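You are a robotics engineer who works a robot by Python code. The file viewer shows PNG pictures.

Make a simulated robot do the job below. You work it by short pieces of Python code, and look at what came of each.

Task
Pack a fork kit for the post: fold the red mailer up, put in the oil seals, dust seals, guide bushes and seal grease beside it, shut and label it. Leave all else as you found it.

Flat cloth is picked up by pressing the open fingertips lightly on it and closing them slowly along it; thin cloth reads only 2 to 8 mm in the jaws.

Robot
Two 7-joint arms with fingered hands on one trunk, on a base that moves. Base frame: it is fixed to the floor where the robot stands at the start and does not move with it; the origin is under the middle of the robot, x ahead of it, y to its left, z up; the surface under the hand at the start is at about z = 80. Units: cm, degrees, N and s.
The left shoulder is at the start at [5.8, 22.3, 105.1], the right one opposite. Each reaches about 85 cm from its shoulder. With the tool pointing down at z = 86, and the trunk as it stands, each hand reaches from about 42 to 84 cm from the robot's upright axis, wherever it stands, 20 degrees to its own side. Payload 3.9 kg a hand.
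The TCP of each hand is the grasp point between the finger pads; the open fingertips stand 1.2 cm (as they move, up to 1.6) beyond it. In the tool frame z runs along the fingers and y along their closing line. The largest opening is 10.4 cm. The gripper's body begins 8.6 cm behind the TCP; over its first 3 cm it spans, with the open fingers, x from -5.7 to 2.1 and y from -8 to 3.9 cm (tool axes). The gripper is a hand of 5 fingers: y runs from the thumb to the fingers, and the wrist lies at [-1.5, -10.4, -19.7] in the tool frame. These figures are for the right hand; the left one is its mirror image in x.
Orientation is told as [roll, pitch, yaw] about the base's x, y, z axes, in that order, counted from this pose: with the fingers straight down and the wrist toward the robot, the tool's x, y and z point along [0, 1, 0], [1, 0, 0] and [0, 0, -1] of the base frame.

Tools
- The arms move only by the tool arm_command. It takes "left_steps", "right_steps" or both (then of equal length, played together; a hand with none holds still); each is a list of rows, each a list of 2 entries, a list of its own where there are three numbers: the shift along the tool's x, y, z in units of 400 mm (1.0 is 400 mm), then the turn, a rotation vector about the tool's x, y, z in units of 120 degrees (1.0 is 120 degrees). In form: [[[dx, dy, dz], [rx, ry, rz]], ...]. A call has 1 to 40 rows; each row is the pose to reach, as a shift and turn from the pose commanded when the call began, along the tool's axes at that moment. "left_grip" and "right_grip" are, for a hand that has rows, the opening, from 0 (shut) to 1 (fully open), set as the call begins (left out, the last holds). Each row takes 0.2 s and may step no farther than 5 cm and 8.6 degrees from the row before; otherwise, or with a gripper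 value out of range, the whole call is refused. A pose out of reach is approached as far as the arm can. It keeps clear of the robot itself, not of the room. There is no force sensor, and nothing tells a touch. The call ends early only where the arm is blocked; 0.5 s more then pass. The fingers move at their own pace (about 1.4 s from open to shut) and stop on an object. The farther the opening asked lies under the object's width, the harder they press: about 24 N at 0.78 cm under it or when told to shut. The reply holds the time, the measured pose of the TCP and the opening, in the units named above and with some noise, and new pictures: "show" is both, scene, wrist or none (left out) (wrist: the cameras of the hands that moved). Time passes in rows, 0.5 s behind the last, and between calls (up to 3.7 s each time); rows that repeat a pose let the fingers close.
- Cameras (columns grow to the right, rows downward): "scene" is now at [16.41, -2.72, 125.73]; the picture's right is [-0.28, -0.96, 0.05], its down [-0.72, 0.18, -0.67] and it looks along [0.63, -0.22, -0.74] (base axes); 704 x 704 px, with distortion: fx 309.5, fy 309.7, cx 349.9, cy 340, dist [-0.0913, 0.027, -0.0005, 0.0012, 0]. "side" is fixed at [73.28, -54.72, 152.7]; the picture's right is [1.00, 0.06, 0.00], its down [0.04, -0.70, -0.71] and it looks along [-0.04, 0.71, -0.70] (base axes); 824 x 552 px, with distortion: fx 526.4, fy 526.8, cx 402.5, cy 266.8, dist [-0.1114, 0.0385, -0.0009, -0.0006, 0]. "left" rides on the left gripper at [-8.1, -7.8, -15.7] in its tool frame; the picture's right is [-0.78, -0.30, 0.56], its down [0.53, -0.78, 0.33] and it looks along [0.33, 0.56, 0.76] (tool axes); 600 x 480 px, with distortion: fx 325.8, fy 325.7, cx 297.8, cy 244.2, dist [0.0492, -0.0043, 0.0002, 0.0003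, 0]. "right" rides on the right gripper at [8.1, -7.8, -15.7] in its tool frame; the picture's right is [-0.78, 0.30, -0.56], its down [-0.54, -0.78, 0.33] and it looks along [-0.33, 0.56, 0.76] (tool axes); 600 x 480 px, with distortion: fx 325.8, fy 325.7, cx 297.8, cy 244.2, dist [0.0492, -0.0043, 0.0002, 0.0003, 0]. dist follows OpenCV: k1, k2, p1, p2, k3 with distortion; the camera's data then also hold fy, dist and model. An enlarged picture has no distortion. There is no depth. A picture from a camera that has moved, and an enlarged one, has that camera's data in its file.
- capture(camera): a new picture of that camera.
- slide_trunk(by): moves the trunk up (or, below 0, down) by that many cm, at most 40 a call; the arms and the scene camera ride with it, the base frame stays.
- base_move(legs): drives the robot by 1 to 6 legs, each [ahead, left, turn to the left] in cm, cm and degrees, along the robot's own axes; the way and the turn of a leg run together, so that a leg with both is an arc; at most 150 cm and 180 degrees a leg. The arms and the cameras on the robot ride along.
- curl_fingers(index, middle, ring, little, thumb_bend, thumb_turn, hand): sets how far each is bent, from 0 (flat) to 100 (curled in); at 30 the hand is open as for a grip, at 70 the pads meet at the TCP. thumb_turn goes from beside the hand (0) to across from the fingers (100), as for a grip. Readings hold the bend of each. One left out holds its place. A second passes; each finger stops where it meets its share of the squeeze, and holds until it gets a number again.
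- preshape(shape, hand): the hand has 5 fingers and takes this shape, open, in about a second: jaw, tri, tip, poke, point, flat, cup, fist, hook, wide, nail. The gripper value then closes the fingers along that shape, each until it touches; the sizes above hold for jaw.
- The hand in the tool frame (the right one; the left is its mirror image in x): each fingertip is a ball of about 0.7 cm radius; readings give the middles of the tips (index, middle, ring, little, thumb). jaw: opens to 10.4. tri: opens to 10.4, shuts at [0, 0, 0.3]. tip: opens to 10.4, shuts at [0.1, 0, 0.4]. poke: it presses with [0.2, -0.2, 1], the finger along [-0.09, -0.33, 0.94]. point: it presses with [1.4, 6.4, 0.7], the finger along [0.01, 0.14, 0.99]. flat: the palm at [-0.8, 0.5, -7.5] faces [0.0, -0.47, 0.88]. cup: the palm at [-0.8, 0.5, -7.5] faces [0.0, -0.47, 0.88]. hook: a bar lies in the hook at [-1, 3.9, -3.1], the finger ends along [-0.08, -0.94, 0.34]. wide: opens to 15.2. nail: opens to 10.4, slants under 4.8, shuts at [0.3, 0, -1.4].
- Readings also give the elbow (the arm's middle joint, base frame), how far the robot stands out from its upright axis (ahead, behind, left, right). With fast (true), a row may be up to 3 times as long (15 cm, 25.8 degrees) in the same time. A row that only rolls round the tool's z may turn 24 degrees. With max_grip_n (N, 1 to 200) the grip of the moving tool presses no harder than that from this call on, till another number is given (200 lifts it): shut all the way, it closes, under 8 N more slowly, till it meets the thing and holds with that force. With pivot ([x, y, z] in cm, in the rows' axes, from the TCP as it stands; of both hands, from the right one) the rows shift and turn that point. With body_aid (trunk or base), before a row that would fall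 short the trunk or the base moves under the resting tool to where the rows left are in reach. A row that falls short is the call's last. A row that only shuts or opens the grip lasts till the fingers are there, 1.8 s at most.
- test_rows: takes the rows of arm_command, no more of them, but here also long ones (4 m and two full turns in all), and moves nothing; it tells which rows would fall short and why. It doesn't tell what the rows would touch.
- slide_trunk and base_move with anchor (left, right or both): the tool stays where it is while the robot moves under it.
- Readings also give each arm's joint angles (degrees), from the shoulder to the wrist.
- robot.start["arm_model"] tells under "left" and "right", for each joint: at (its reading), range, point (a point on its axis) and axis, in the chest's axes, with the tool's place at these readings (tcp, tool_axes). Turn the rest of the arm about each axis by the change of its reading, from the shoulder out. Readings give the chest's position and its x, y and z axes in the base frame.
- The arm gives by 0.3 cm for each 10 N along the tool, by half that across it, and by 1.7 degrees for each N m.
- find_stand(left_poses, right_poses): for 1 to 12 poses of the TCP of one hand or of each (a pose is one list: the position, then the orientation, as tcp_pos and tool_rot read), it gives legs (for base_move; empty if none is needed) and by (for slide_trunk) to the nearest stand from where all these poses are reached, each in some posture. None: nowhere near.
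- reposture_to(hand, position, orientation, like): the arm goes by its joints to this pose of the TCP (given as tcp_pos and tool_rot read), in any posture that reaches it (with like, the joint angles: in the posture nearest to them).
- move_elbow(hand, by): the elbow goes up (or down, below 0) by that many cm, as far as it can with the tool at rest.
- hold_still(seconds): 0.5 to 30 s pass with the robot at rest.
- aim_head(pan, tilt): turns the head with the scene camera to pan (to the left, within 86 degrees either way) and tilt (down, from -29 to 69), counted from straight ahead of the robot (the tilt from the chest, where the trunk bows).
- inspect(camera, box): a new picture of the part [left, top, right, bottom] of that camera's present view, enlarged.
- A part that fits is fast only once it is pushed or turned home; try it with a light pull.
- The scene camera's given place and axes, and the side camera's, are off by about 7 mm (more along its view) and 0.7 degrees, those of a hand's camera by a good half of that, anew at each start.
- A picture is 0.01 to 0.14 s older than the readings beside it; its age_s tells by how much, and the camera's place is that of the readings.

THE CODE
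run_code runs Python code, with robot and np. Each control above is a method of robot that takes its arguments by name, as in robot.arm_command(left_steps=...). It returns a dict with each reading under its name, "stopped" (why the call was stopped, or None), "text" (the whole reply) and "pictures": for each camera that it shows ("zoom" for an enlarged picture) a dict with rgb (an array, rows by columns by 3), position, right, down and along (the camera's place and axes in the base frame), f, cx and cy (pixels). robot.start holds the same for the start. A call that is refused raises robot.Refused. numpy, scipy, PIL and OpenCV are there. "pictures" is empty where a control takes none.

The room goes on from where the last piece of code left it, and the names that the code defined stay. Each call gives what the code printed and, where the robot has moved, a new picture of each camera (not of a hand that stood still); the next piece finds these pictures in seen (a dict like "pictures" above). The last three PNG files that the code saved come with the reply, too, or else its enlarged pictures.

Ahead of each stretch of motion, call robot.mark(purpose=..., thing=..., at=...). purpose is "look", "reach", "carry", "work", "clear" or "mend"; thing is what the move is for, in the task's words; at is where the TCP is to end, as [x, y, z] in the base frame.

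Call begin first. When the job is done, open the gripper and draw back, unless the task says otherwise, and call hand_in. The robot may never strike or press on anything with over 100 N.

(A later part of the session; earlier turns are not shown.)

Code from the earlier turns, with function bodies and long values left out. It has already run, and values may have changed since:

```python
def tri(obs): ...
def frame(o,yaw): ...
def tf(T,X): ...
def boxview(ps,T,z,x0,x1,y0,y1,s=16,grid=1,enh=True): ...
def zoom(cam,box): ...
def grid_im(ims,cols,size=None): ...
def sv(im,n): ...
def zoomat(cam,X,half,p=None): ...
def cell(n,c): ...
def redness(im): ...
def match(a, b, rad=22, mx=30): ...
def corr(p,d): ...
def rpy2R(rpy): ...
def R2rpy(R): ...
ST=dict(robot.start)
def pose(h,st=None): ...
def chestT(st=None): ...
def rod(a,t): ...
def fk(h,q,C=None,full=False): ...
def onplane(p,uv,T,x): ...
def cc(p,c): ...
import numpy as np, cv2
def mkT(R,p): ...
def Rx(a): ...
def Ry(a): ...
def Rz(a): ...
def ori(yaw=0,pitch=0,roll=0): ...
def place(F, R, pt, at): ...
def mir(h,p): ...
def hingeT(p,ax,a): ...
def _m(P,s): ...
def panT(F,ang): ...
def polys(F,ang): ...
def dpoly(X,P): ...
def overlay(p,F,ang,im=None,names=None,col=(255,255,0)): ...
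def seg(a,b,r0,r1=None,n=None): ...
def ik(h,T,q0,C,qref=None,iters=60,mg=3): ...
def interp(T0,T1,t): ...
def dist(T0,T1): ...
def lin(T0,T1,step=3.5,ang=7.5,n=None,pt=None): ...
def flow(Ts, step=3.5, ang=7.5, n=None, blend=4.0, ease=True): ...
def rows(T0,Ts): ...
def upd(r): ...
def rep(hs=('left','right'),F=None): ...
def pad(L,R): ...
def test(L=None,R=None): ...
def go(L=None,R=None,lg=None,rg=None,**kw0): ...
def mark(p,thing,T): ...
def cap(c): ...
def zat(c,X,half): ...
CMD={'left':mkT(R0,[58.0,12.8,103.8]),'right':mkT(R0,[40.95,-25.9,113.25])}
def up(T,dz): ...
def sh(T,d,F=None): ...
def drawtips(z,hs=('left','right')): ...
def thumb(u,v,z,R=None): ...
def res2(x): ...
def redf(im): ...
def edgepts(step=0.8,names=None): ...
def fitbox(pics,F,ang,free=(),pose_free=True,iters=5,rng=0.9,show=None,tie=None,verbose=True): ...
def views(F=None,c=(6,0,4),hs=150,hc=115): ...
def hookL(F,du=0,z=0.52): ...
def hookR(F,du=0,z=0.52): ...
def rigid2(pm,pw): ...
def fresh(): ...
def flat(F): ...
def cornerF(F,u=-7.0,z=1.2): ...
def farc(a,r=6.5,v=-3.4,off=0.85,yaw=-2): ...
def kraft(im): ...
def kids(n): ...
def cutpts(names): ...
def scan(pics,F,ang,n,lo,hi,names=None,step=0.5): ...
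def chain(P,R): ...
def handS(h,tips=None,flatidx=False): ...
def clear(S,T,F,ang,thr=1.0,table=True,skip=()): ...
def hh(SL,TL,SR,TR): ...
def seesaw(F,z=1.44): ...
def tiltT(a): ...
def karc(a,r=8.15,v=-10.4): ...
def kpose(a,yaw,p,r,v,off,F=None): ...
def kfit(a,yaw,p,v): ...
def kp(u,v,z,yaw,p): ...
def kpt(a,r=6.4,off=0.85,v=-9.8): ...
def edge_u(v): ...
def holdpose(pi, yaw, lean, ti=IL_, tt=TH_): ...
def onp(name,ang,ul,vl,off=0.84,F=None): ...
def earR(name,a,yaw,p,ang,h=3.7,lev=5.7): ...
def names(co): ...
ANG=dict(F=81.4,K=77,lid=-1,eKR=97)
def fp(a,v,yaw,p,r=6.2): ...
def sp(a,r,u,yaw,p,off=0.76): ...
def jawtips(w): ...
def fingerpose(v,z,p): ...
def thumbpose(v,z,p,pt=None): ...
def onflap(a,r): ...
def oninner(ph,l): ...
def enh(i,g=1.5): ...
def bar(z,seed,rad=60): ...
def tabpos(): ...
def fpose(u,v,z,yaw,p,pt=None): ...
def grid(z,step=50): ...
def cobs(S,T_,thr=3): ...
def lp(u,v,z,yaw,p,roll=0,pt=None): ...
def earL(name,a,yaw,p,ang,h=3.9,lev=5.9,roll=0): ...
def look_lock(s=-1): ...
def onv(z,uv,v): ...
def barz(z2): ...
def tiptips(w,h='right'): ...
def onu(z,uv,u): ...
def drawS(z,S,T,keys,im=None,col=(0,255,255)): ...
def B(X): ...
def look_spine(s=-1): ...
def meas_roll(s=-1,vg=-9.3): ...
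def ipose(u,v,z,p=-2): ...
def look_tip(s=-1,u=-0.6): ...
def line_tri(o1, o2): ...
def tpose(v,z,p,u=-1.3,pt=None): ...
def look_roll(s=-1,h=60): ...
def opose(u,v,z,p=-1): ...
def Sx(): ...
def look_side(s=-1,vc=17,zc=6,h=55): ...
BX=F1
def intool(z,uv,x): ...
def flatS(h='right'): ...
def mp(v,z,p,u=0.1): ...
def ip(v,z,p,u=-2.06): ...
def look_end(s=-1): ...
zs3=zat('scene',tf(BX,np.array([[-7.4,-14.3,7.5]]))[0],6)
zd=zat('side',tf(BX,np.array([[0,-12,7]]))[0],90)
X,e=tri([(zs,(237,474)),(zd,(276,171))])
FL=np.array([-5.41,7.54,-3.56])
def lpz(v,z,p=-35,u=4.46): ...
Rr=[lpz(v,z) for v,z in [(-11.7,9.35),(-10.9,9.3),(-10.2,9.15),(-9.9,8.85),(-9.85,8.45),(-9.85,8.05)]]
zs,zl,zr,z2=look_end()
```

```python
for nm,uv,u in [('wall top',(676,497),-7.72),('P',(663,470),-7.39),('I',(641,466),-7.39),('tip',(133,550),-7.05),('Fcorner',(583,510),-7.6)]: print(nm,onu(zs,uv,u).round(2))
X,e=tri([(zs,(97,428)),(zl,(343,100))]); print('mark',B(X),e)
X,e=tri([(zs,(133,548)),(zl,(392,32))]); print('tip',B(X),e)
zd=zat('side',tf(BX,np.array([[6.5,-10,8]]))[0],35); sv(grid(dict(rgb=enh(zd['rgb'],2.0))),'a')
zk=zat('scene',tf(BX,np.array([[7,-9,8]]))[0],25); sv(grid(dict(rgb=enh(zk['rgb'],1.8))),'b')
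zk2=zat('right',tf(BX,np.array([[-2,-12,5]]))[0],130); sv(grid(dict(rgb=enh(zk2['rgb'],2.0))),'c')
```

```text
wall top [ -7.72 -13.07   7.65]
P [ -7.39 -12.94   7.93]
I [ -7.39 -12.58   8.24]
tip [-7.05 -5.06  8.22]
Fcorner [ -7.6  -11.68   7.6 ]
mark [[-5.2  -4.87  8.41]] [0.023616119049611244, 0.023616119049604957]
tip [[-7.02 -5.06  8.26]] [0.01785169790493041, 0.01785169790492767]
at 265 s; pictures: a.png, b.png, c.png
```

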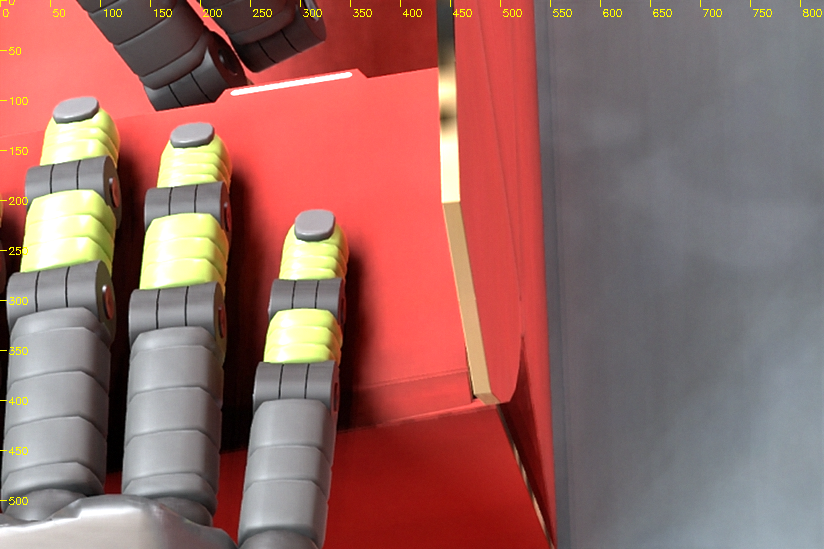

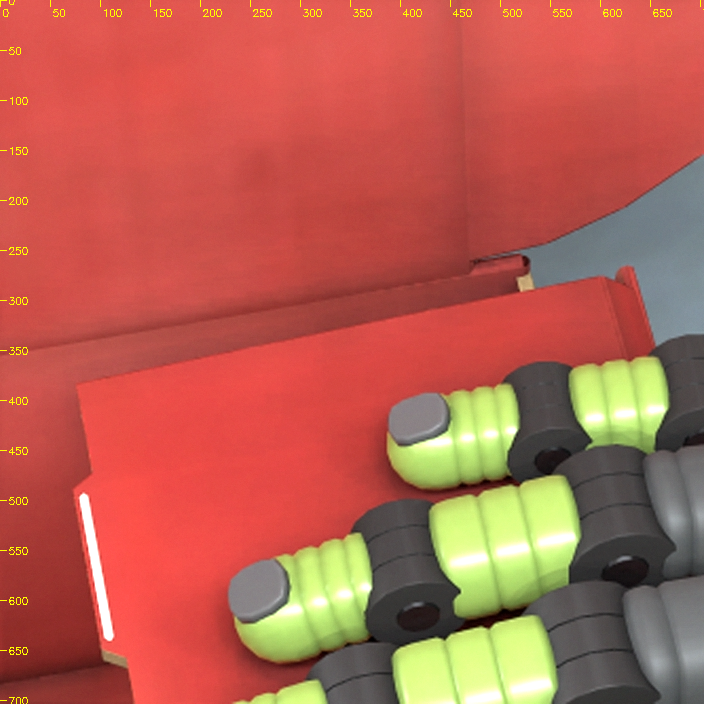

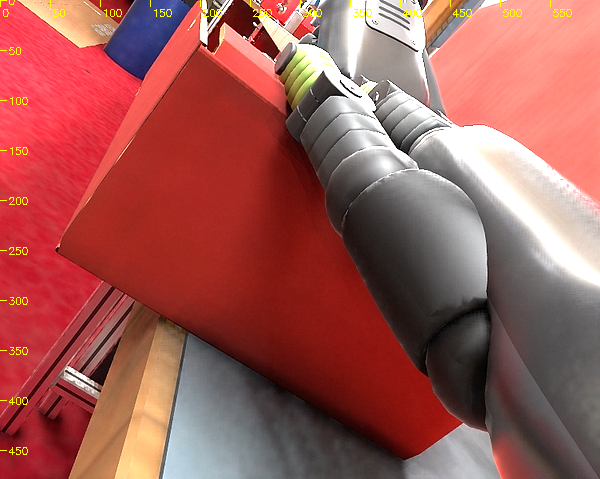

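```python
def tp(v,z,p,u=-0.95): return place(BX,ori(90,p),np.zeros(3),[u,v,z])
Tc=CMD['right'].copy()
Rr=flow([Tc,tp(-15.5,4.6,-38),tp(-21.7,6.9,-41)],n=5,blend=2.5)
mark('mend','right inner flap of the mailer',Rr[-1])
go([CMD['left']]*len(Rr),Rr)
r=robot.preshape(shape='jaw',hand='right'); upd(r); rep(); print(ST['right_bend'],ST['right_fingertips'])
zs=look_side(vc=13,zc=9,h=45)
zs3=zat('scene',tf(BX,np.array([[-7.4,-15.3,7.5]]))[0],6); sv(grid(dict(rgb=enh(zs3['rgb'],1.6))),'b')
```

```text
left tcp [40.72  2.04 81.41] box [2.09 2.97 1.38] rpy [ 13.7   -0.2  -84.36] dev [-0.08 -0.12  1.01] 0.8 deg open 7.32 tip
   q [48.0, 47.5, -70.0, 117.3, 55.2, -51.0, -17.1] tips(box) [[2.59, -1.42, 1.15], [1.81, 3.4, 6.17], [3.14, 3.81, 7.28], [4.0, 3.93, 8.21], [1.75, 7.57, 1.07]]
right tcp [ 44.85 -22.26  87.14] box [ -0.84 -21.51   7.11] rpy [ -0.2  -40.8   90.34] dev [0.11 0.19 0.21] 0.3 deg open 9.71 jaw
   q [68.6, 57.8, -97.6, 86.9, -11.2, 61.0, 64.5] tips(box) [[-1.56, -16.62, 11.24], [0.24, -16.78, 10.72], [1.98, -16.76, 11.55], [3.58, -18.33, 12.69], [-1.73, -25.17, 3.43]]
[27.0, 29.0, 26.0, 25.0, 32.0, 90.0] [[0.7, 6.4, 0.07], [-1.1, 5.93, 0.36], [-2.84, 6.48, -0.26], [-4.44, 6.03, -2.15], [0.92, -5.17, 0.39]]
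at 268 s; pictures: scene, right, left, side, a.png, b.png
```

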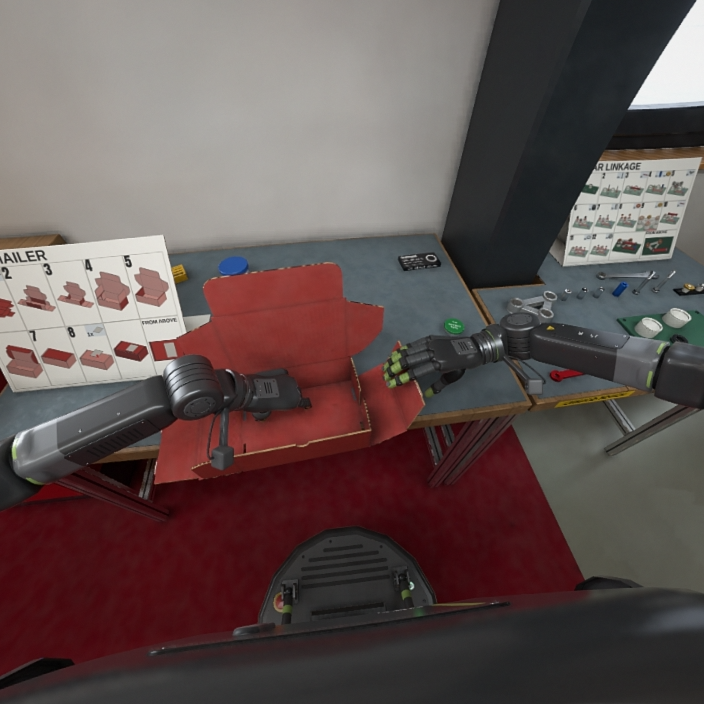

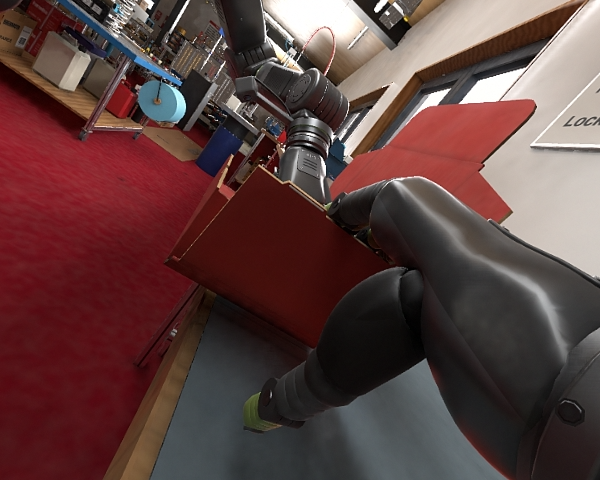

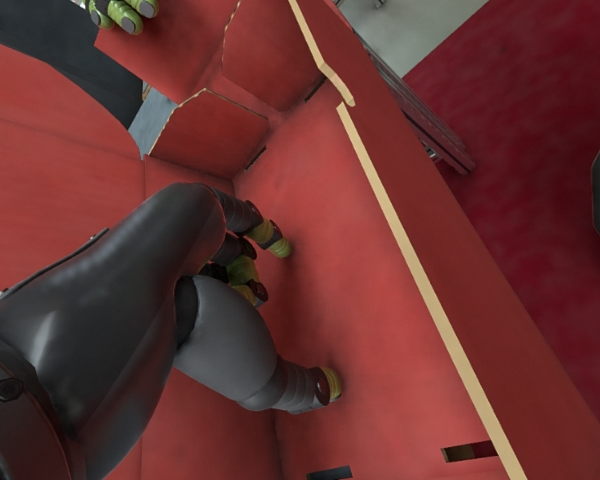

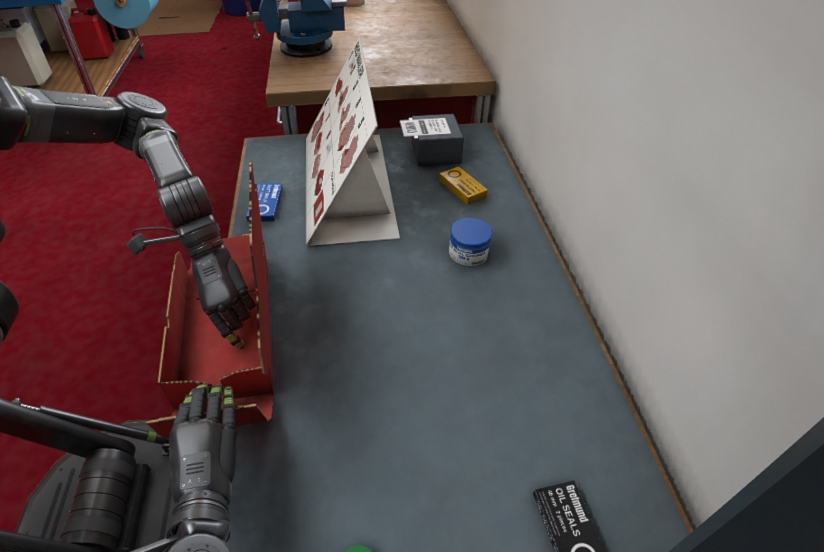

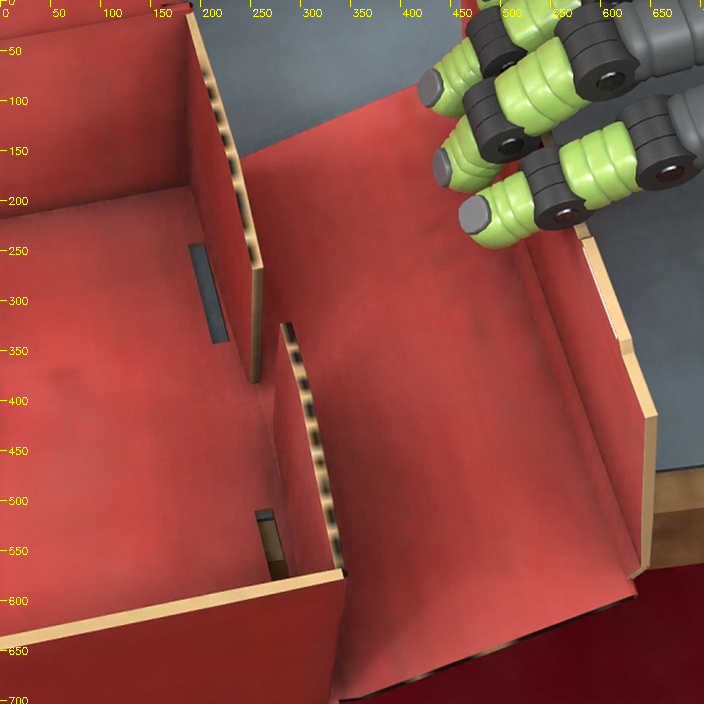

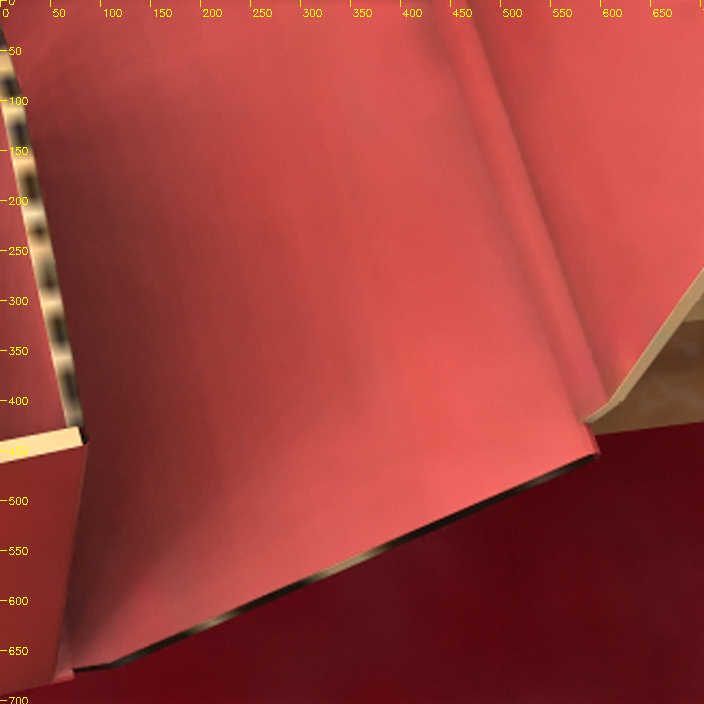

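```python
Tc=CMD['right'].copy()
R1=flow([Tc,tp(-22.2,9.8,-42),tp(-23.6,11.3,-43)],n=3,blend=1.5)
mark('mend','right inner flap of the mailer',tp(-22.8,8.0,-45))
go([CMD['left']]*len(R1),R1)
R2=flow([R1[-1],tp(-24.6,10.0,-44),tp(-22.8,7.6,-45)],n=6,blend=1.5)
go([CMD['left']]*len(R2),R2,rg=0.17); rep(); print(ST['right_bend'],ST['right_fingertips'])
zs=look_side(vc=15,zc=9,h=45)
zs3=zat('scene',tf(BX,np.array([[-7.4,-16.3,6.5]]))[0],6); sv(grid(dict(rgb=enh(zs3['rgb'],1.6))),'b')
```

```text
left tcp [40.75  2.06 81.38] box [2.12 2.98 1.35] rpy [ 13.6   -0.3  -84.46] dev [-0.05 -0.11  0.98] 0.7 deg open 7.35 tip
   q [47.9, 47.5, -70.1, 117.2, 55.3, -50.8, -17.2] tips(box) [[2.62, -1.41, 1.12], [1.86, 3.42, 6.14], [3.19, 3.83, 7.25], [4.05, 3.95, 8.18], [1.95, 7.53, 1.05]]
right tcp [ 45.12 -23.38  87.75] box [ -0.89 -22.66   7.72] rpy [ -0.5  -44.9   90.34] dev [0.06 0.14 0.12] 0.4 deg open 4.84 jaw
   q [67.2, 58.1, -97.3, 83.8, -7.0, 65.8, 61.0] tips(box) [[-1.44, -19.64, 10.13], [0.21, -19.49, 10.32], [1.79, -20.14, 10.32], [3.39, -20.89, 11.24], [-0.99, -23.67, 6.39]]
[46.0, 44.0, 48.0, 49.0, 60.0, 100.0] [[0.53, 3.84, 0.42], [-1.12, 4.07, 0.4], [-2.7, 3.61, -0.05], [-4.31, 3.72, -1.23], [0.1, -1.65, 0.23]]
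at 272 s; pictures: scene, right, side, a.png, b.png
```

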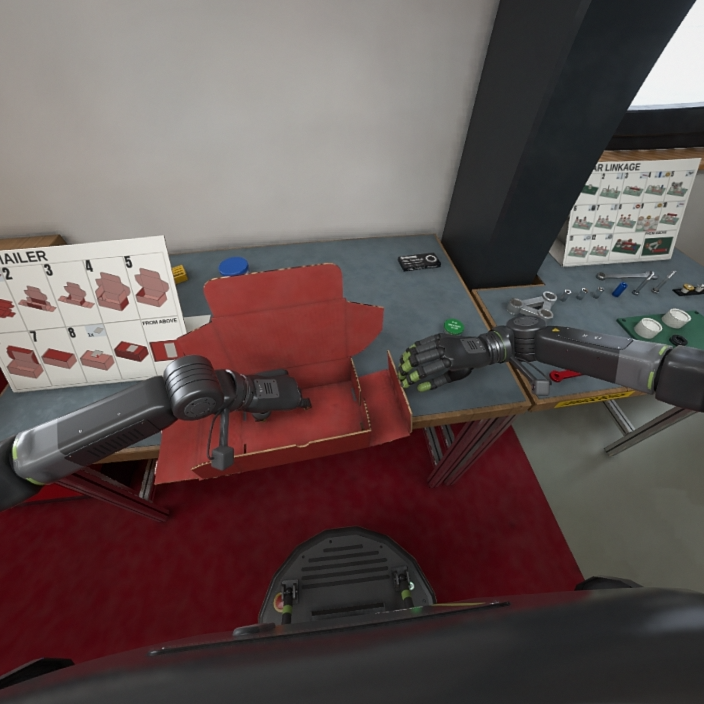

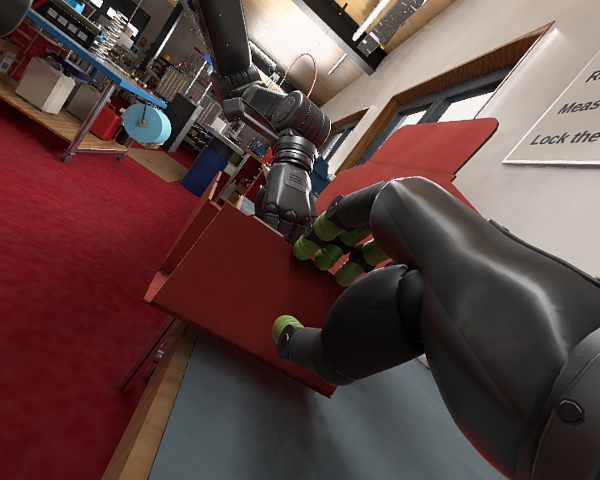

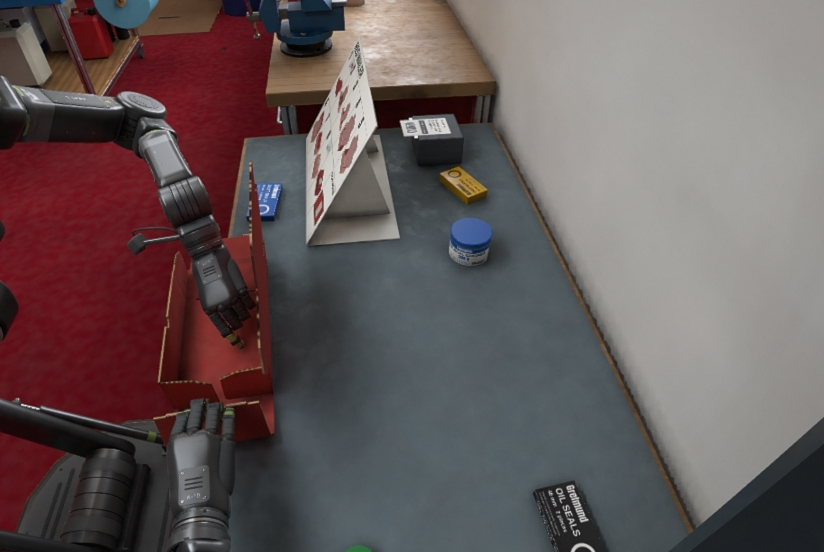

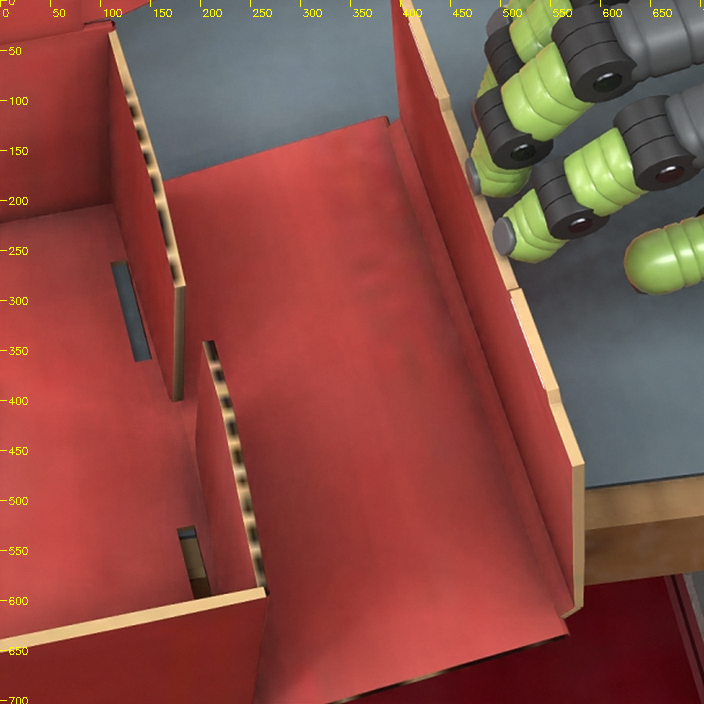

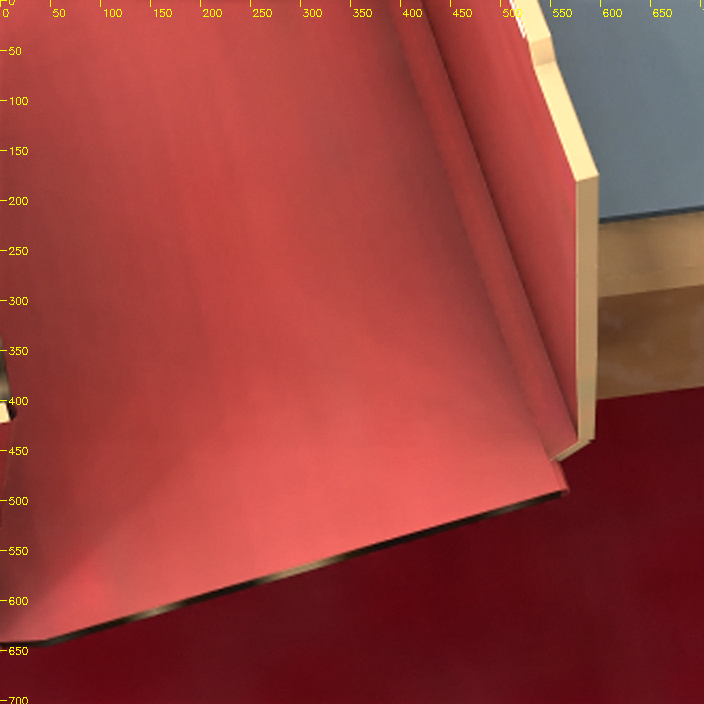

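```python
for nm,uv,u in [('wall top',(565,491),-7.72),('P',(553,461),-7.39),('I',(586,439),-7.39),('tip',(587,178),-7.05)]: print(nm,onu(zs3,uv,u).round(2))
zr=zat('right',tf(BX,np.array([[-0.5,-19.2,9.7]]))[0],50); sv(enh(zr['rgb'],2.2),'a')
```

```text
wall top [ -7.72 -19.63   1.47]
P [ -7.39 -19.54   1.73]
I [ -7.39 -19.91   2.25]
tip [ -7.05 -18.86   9.53]
at 274 s; pictures: a.png
```

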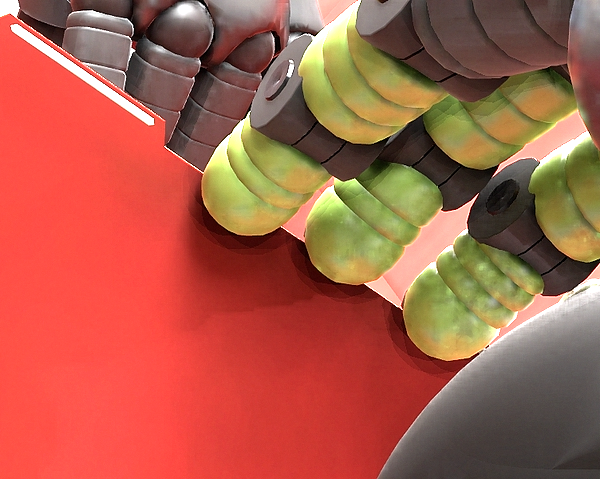

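```python
Rr=[tp(-23.7,7.6,-45),tp(-24.5,7.0,-45),tp(-24.4,6.0,-45),tp(-23.8,5.1,-45),tp(-23.3,4.6,-45)]
mark('mend','right inner flap of the mailer',Rr[-1])
go([CMD['left']]*len(Rr),Rr); rep(); print(ST['right_bend'],ST['right_fingertips'])
zs=look_side(vc=17,zc=7,h=45)
zs3=zat('scene',tf(BX,np.array([[-7.4,-18.5,6.5]]))[0],6); sv(grid(dict(rgb=enh(zs3['rgb'],1.6))),'b')
```

```text
left tcp [40.83  2.07 81.41] box [2.2  2.96 1.38] rpy [ 13.6   -0.1  -84.26] dev [ 0.03 -0.13  1.01] 0.6 deg open 7.69 tip
   q [47.9, 47.5, -70.0, 117.2, 55.0, -51.0, -17.0] tips(box) [[2.74, -1.58, 0.98], [1.94, 3.39, 6.17], [3.27, 3.8, 7.28], [4.13, 3.92, 8.21], [2.01, 7.52, 1.1]]
right tcp [ 45.38 -23.75  85.21] box [ -0.75 -23.09   5.18] rpy [ -0.8  -45.9   90.54] dev [0.2  0.21 0.58] 1.1 deg open 5.47 jaw
   q [63.6, 55.6, -96.7, 78.6, -6.0, 68.6, 57.3] tips(box) [[-1.46, -19.72, 8.02], [0.28, -19.56, 8.24], [1.86, -20.58, 7.69], [3.52, -21.52, 8.77], [-0.84, -24.07, 3.83]]
[41.0, 39.0, 49.0, 49.0, 60.0, 100.0] [[0.68, 4.39, 0.44], [-1.06, 4.65, 0.41], [-2.63, 3.53, 0.07], [-4.3, 3.64, -1.34], [0.1, -1.65, 0.23]]
at 277 s; pictures: scene, right, side, a.png, b.png
```

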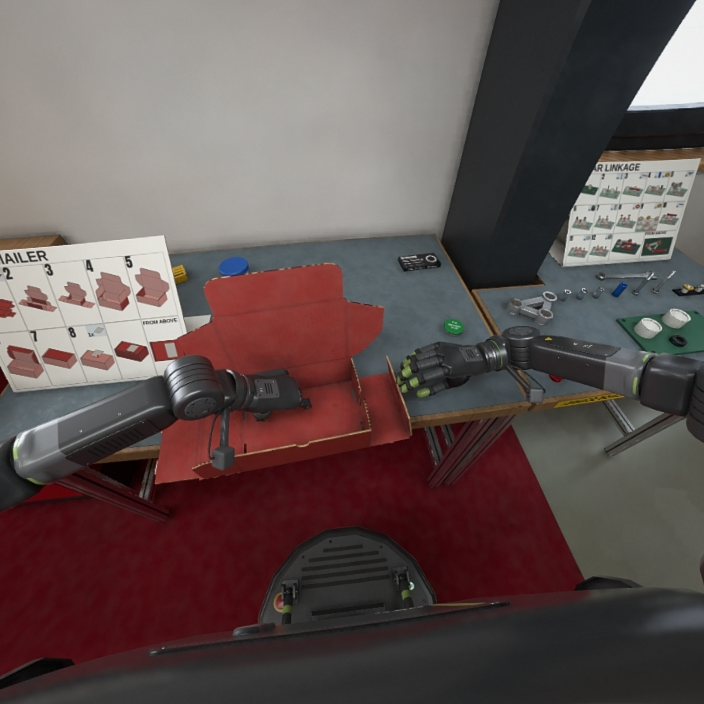

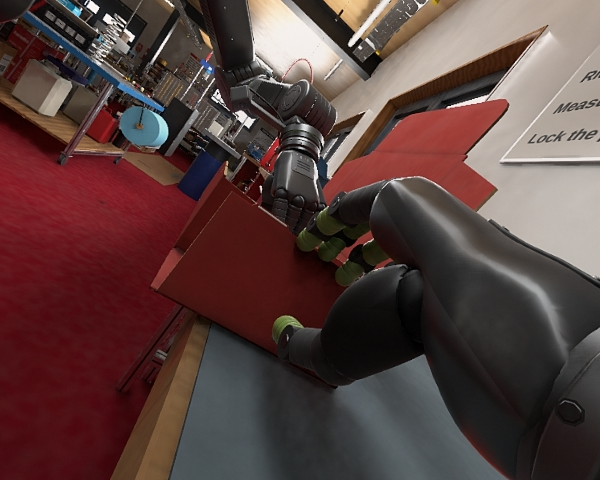

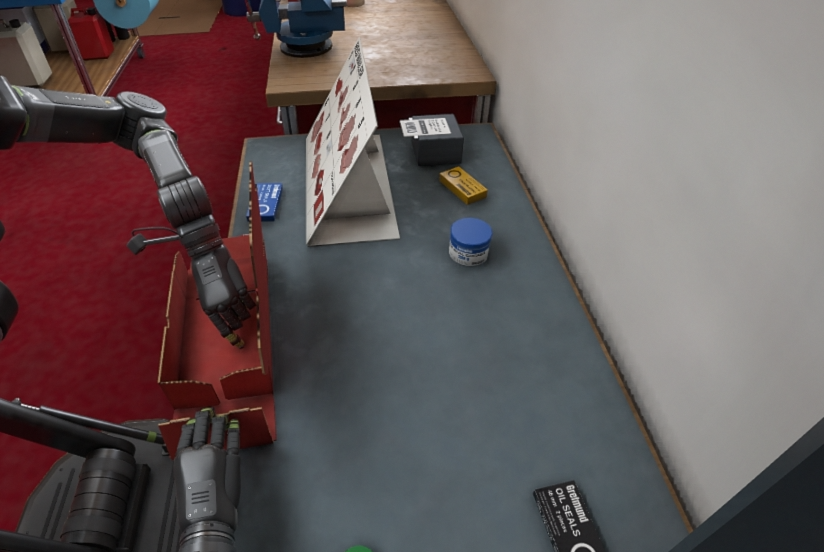

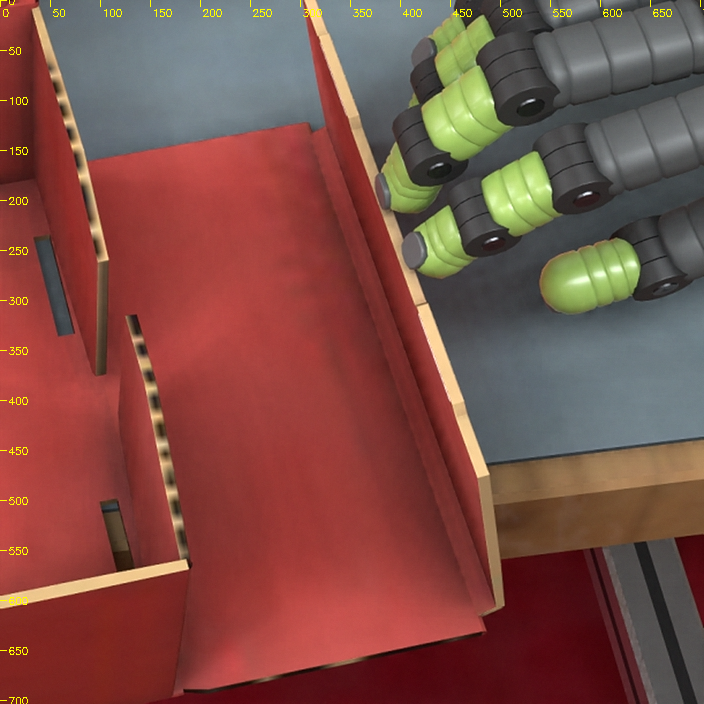

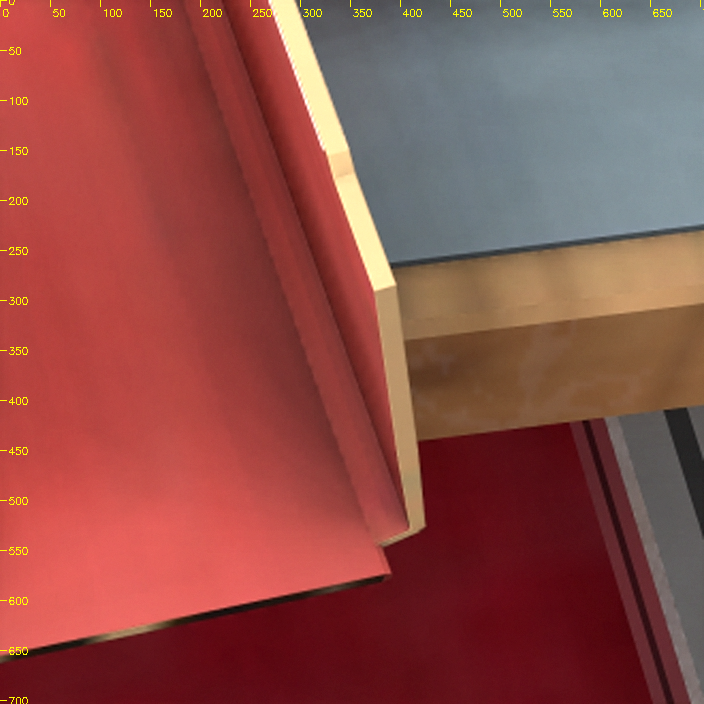

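```python
Rr=[tp(-23.2,6.3,-45),tp(-23.2,8.3,-45),tp(-23.3,10.2,-45),tp(-23.9,11.6,-45),tp(-25.2,11.9,-45),tp(-26.3,11.2,-45)]
mark('mend','right inner flap of the mailer',Rr[-1])
go([CMD['left']]*len(Rr),Rr); rep(); print(ST['right_bend'],ST['right_fingertips'])
zs=look_side(vc=17,zc=7,h=45)
zs3=zat('scene',tf(BX,np.array([[-7.4,-19.5,5.5]]))[0],6); sv(grid(dict(rgb=enh(zs3['rgb'],1.6))),'b')
```

```text
left tcp [40.88  2.03 81.4 ] box [2.24 2.91 1.37] rpy [ 13.6    0.   -84.26] dev [ 0.07 -0.18  1.  ] 0.6 deg open 7.4 tip
   q [47.9, 47.5, -70.0, 117.2, 55.0, -51.1, -16.9] tips(box) [[2.8, -1.43, 0.94], [1.97, 3.33, 6.16], [3.31, 3.74, 7.27], [4.16, 3.86, 8.2], [2.05, 7.46, 1.09]]
right tcp [ 46.19 -26.86  91.66] box [ -0.85 -26.3   11.63] rpy [ -0.4  -44.9   90.24] dev [0.1  0.   0.43] 0.3 deg open 1.55 jaw
   q [70.4, 62.7, -95.1, 84.3, -8.4, 70.7, 65.8] tips(box) [[-1.38, -24.92, 12.47], [0.2, -24.93, 12.5], [1.86, -25.2, 12.7], [3.41, -25.77, 13.86], [-0.8, -27.31, 10.15]]
[63.0, 63.0, 64.0, 63.0, 64.0, 100.0] [[0.52, 1.57, 0.38], [-1.06, 1.58, 0.36], [-2.72, 1.52, 0.03], [-4.27, 1.94, -1.19], [-0.05, -1.76, 0.33]]
at 279 s; pictures: scene, right, side, a.png, b.png
```

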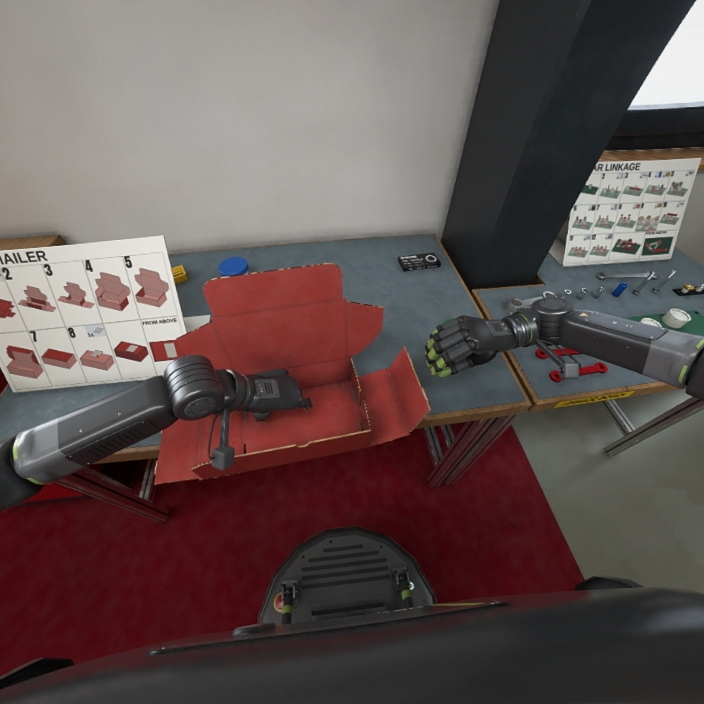

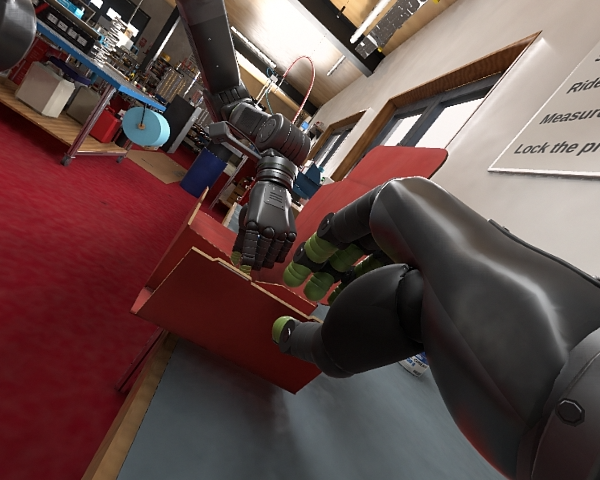

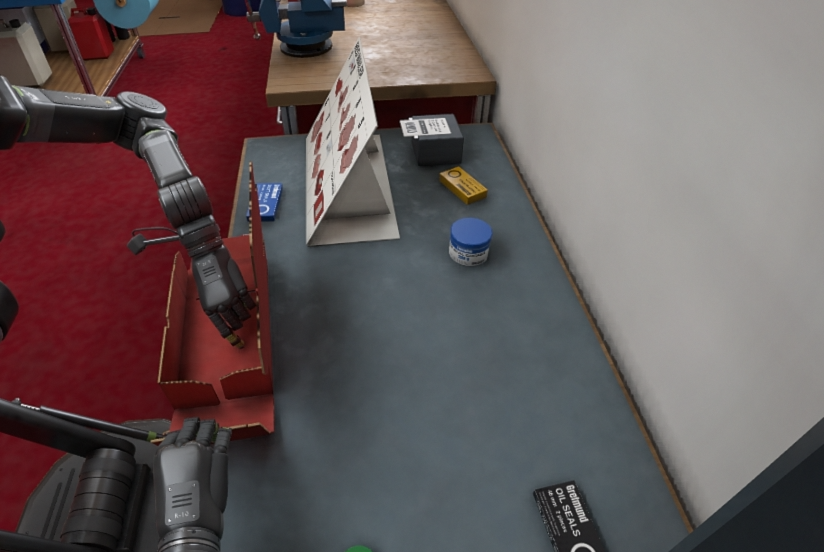

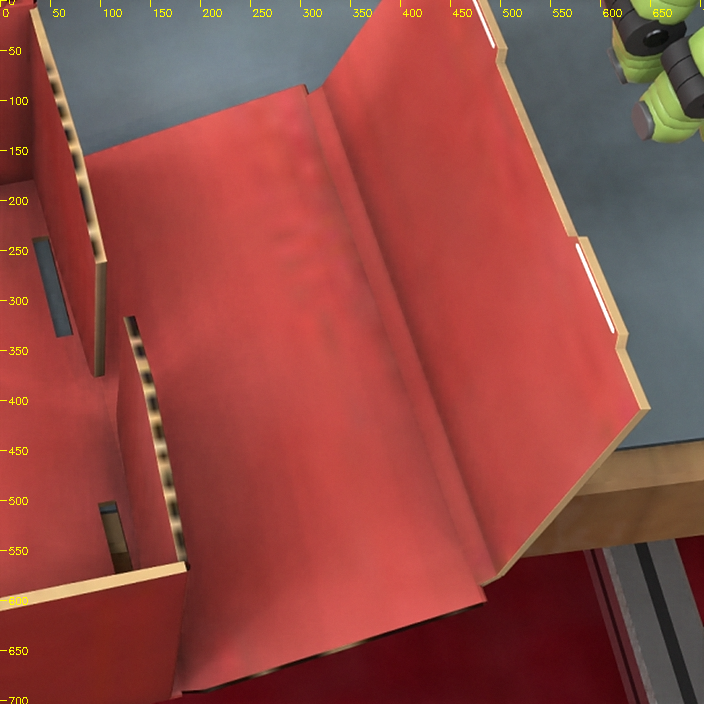

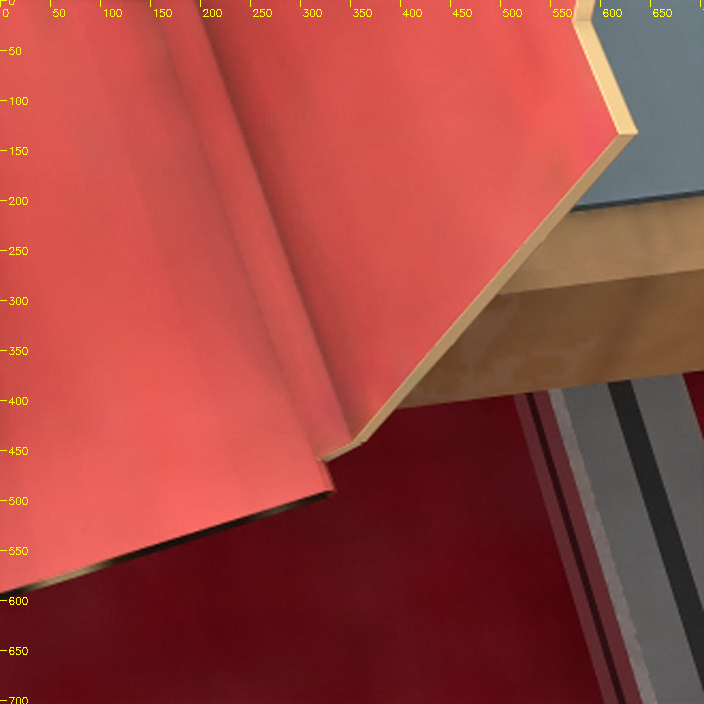

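```python
for nm,uv,u in [('wall top',(330,491),-7.72),('P',(321,461),-7.39),('I',(359,441),-7.39),('tip',(627,133),-7.05)]: print(nm,onu(zs3,uv,u).round(2))
zd=zat('side',tf(BX,np.array([[0,-11.7,4]]))[0],62); sv(grid(dict(rgb=enh(zd['rgb'],1.8))),'a')
zl=zat('left',tf(BX,np.array([[0,-11.7,4]]))[0],125); sv(grid(dict(rgb=enh(zl['rgb'],2.0))),'b')
zc=zat('scene',tf(BX,np.array([[0,-11.5,5]]))[0],48); sv(grid(dict(rgb=enh(zc['rgb'],1.6))),'c')
```

```text
wall top [ -7.72 -19.49   2.  ]
P [ -7.39 -19.45   2.23]
I [ -7.39 -19.91   2.64]
tip [ -7.05 -22.29   9.62]
at 279 s; pictures: a.png, b.png, c.png
```

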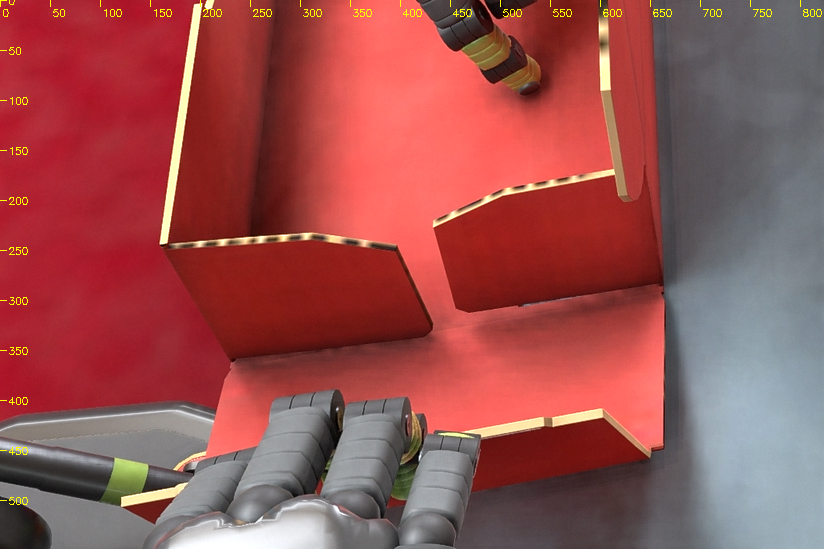

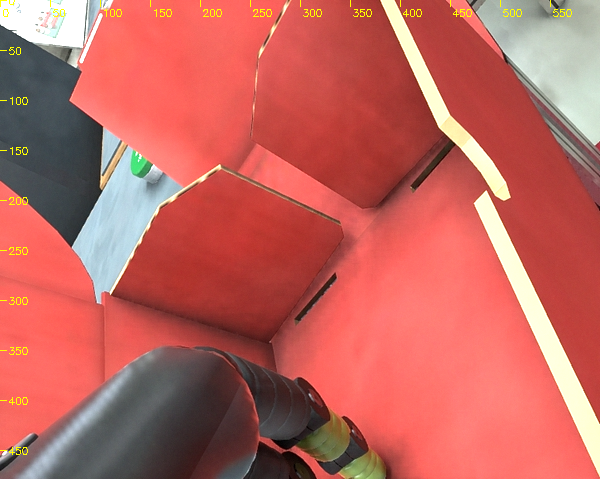

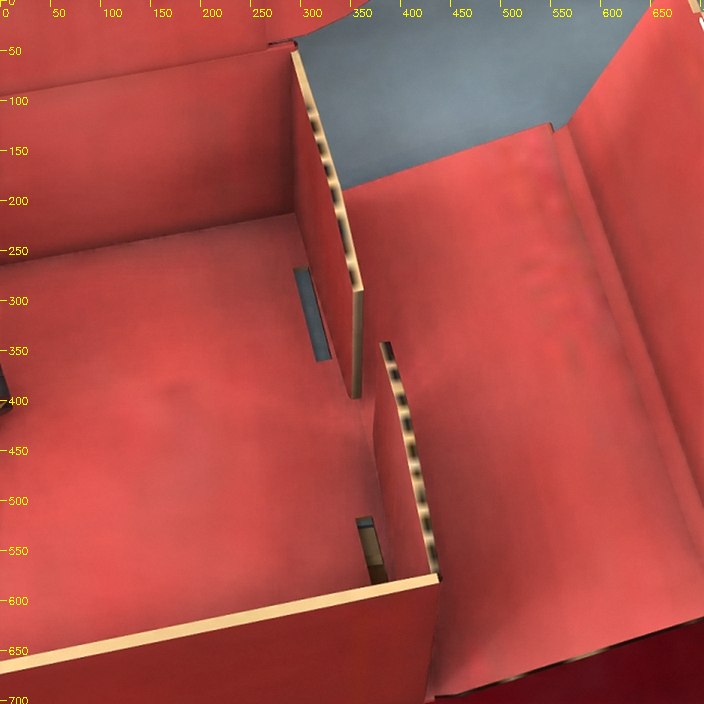

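```python
obs={'eK tip top':[(zd,(434,224)),(zl,(220,166)),(zc,(358,291))],'eK tip bot':[(zd,(456,308)),(zl,(341,223)),(zc,(356,399))],'eK root top':[(zl,(111,294)),(zc,(295,53))],
'eK knee':[(zd,(505,190)),(zl,(158,206))],'eF tip top':[(zd,(397,248)),(zl,(254,143)),(zc,(385,343))],'eF knee':[(zd,(315,237)),(zl,(260,46))],'F top':[(zd,(164,244)),(zc,(437,578))],'K bot':[(zl,(272,343)),(zc,(296,213))]}
for k,o in obs.items():
    X,e=tri(o); print(k,B(X),np.round(e,2))
for K_ in (85,87,90):
    A=dict(ANG); A.update(K=K_,eKR=90); print(K_,B(polys(BX,A)['eKR']).tolist())
```

```text
eK tip top [[  0.91 -11.81   6.7 ]] [0.02 0.05 0.06]
eK tip bot [[  0.5  -11.83   1.49]] [0.04 0.06 0.05]
eK root top [[  8.1  -11.68   7.71]] [0.07 0.07]
eK knee [[  3.55 -11.78   7.85]] [0.03 0.03]
eF tip top [[ -0.41 -12.16   6.08]] [0.06 0.1  0.09]
eF knee [[ -2.98 -12.13   7.5 ]] [0.16 0.16]
F top [[ -7.69 -11.6    7.89]] [0.02 0.02]
K bot [[  7.49 -11.62   0.43]] [0.05 0.05]
85 [[7.71, -11.74, 0.34], [0.83, -11.74, 0.94], [0.51, -11.74, 1.33], [0.98, -11.74, 6.66], [3.55, -11.74, 7.67], [8.34, -11.74, 7.6]]
87 [[7.7, -11.74, 0.34], [0.8, -11.74, 0.7], [0.48, -11.74, 1.08], [0.75, -11.74, 6.42], [3.29, -11.74, 7.52], [8.08, -11.74, 7.62]]
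90 [[7.69, -11.74, 0.34], [0.78, -11.74, 0.34], [0.44, -11.74, 0.7], [0.44, -11.74, 6.05], [2.91, -11.74, 7.28], [7.69, -11.74, 7.63]]
at 279 s; pictures: none, as the robot has not moved
```

```python
def jawS(w,h='right'):
    S=handS('right',tips=jawtips(w))
    # the real fingers bulge more than the model: add the knuckles
    b=np.clip((10.4-w)/9,0,1)
    t=jawtips(w); ex=[]
    for i,x in enumerate((0.95,-1.05,-2.9)):
        ex+= [[ (x+t[i,0])/2,t[i,1]+(-0.4+1.75*b),t[i,2]-1.5,0.9],[x,t[i,1]+(-1.1+3.2*b),t[i,2]-3.8,1.0]]
    S['kn']=np.array(ex)
    if h=='left':
        for k in S: S[k]=S[k].copy(); S[k][:,0]*=-1
    return S
SJ=jawS(1.7); JI=np.array([0.52,1.57,0.38])
def kpush(u,v,z,lean=18,p=-45):
    R=rod(np.array([0,1.,0]),np.radians(lean))@ori(90,p)
    return place(BX,R,JI,[u,v,z])
ANG.update(K=85.5,F=90.5,lid=2.5,eKR=89.5,eFR=86.5,SR=15,PR=25,IR=31)
keys=[CMD['right'],kpush(9.6,-23.5,10.6,12),kpush(10.5,-13.5,6.6),kpush(10.2,-10.6,6.2),kpush(9.0,-10.5,6.2)]
R1=flow(keys,blend=3.0)+[kpush(8.55,-10.5,6.2),kpush(8.15,-10.5,6.2),kpush(7.9,-10.5,6.2)]
for T_ in R1: print(B(tf(T_,JI[None])),clear(SJ,T_,BX,ANG,0.7))
t=test([CMD['left']]*len(R1),R1)
```

```text
[[  0.39 -24.68  11.8 ]] {}
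[[  3.48 -24.29  11.4 ]] {}
[[  6.58 -23.89  11.  ]] {}
[[  9.21 -22.55  10.26]] {}
[[  9.93 -19.8    9.12]] {}
[[ 10.19 -16.93   7.97]] {}
[[ 10.4  -14.04   6.89]] {}
[[ 10.15 -11.04   6.26]] {}
[[  9.  -10.5   6.2]] {'f0:K': -0.1, 'f0:lid': 0.2, 'f0:eKR': 0.0, 'f0:wR': 0.0, 'thumb:K': 0.3, 'thumb:eKR': 0.3, 'kn:K': 0.1, 'kn:lid': 0.0, 'kn:eKR': 0.6, 'kn:wR': 0.1}
[[  8.55 -10.5    6.2 ]] {'f0:K': -0.5, 'f0:lid': -0.2, 'f0:eKR': -0.4, 'f0:wR': -0.4, 'thumb:K': 0.1, 'thumb:eKR': 0.1, 'palm:wR': 0.3, 'kn:K': -0.4, 'kn:lid': -0.4, 'kn:eKR': 0.4, 'kn:wR': -0.4}
[[  8.15 -10.5    6.2 ]] {'f0:K': -0.9, 'f0:lid': -0.3, 'f0:eKR': -0.7, 'f0:wR': -0.8, 'thumb:K': 0.1, 'thumb:eKR': 0.1, 'palm:wR': -0.1, 'kn:K': -0.7, 'kn:lid': -0.8, 'kn:eKR': 0.3, 'kn:wR': -0.7}
[[  7.9 -10.5   6.2]] {'f0:K': -0.9, 'f0:lid': -0.3, 'f0:eKR': -0.7, 'f0:wR': -1.0, 'f1:K': 0.5, 'thumb:K': 0.1, 'thumb:eKR': 0.1, 'palm:wR': -0.3, 'kn:K': -0.8, 'kn:lid': -0.9, 'kn:eKR': 0.2, 'kn:wR': -0.8}
every row is in reach
left fingertips at the last pose, as now bent (base frame): [[42.5, -1.8, 80.1], [40.4, 2.6, 85.2], [41.5, 3.4, 86.4], [42.4, 3.8, 87.3], [39.2, 6.5, 80.2]]
right fingertips at the last pose, as now bent (base frame): [[50.0, -9.1, 86.3], [51.6, -8.7, 85.7], [53.2, -8.5, 85.5], [55.2, -8.6, 86.0], [50.6, -11.5, 83.9]]
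at 279 s; pictures: scene, side
```

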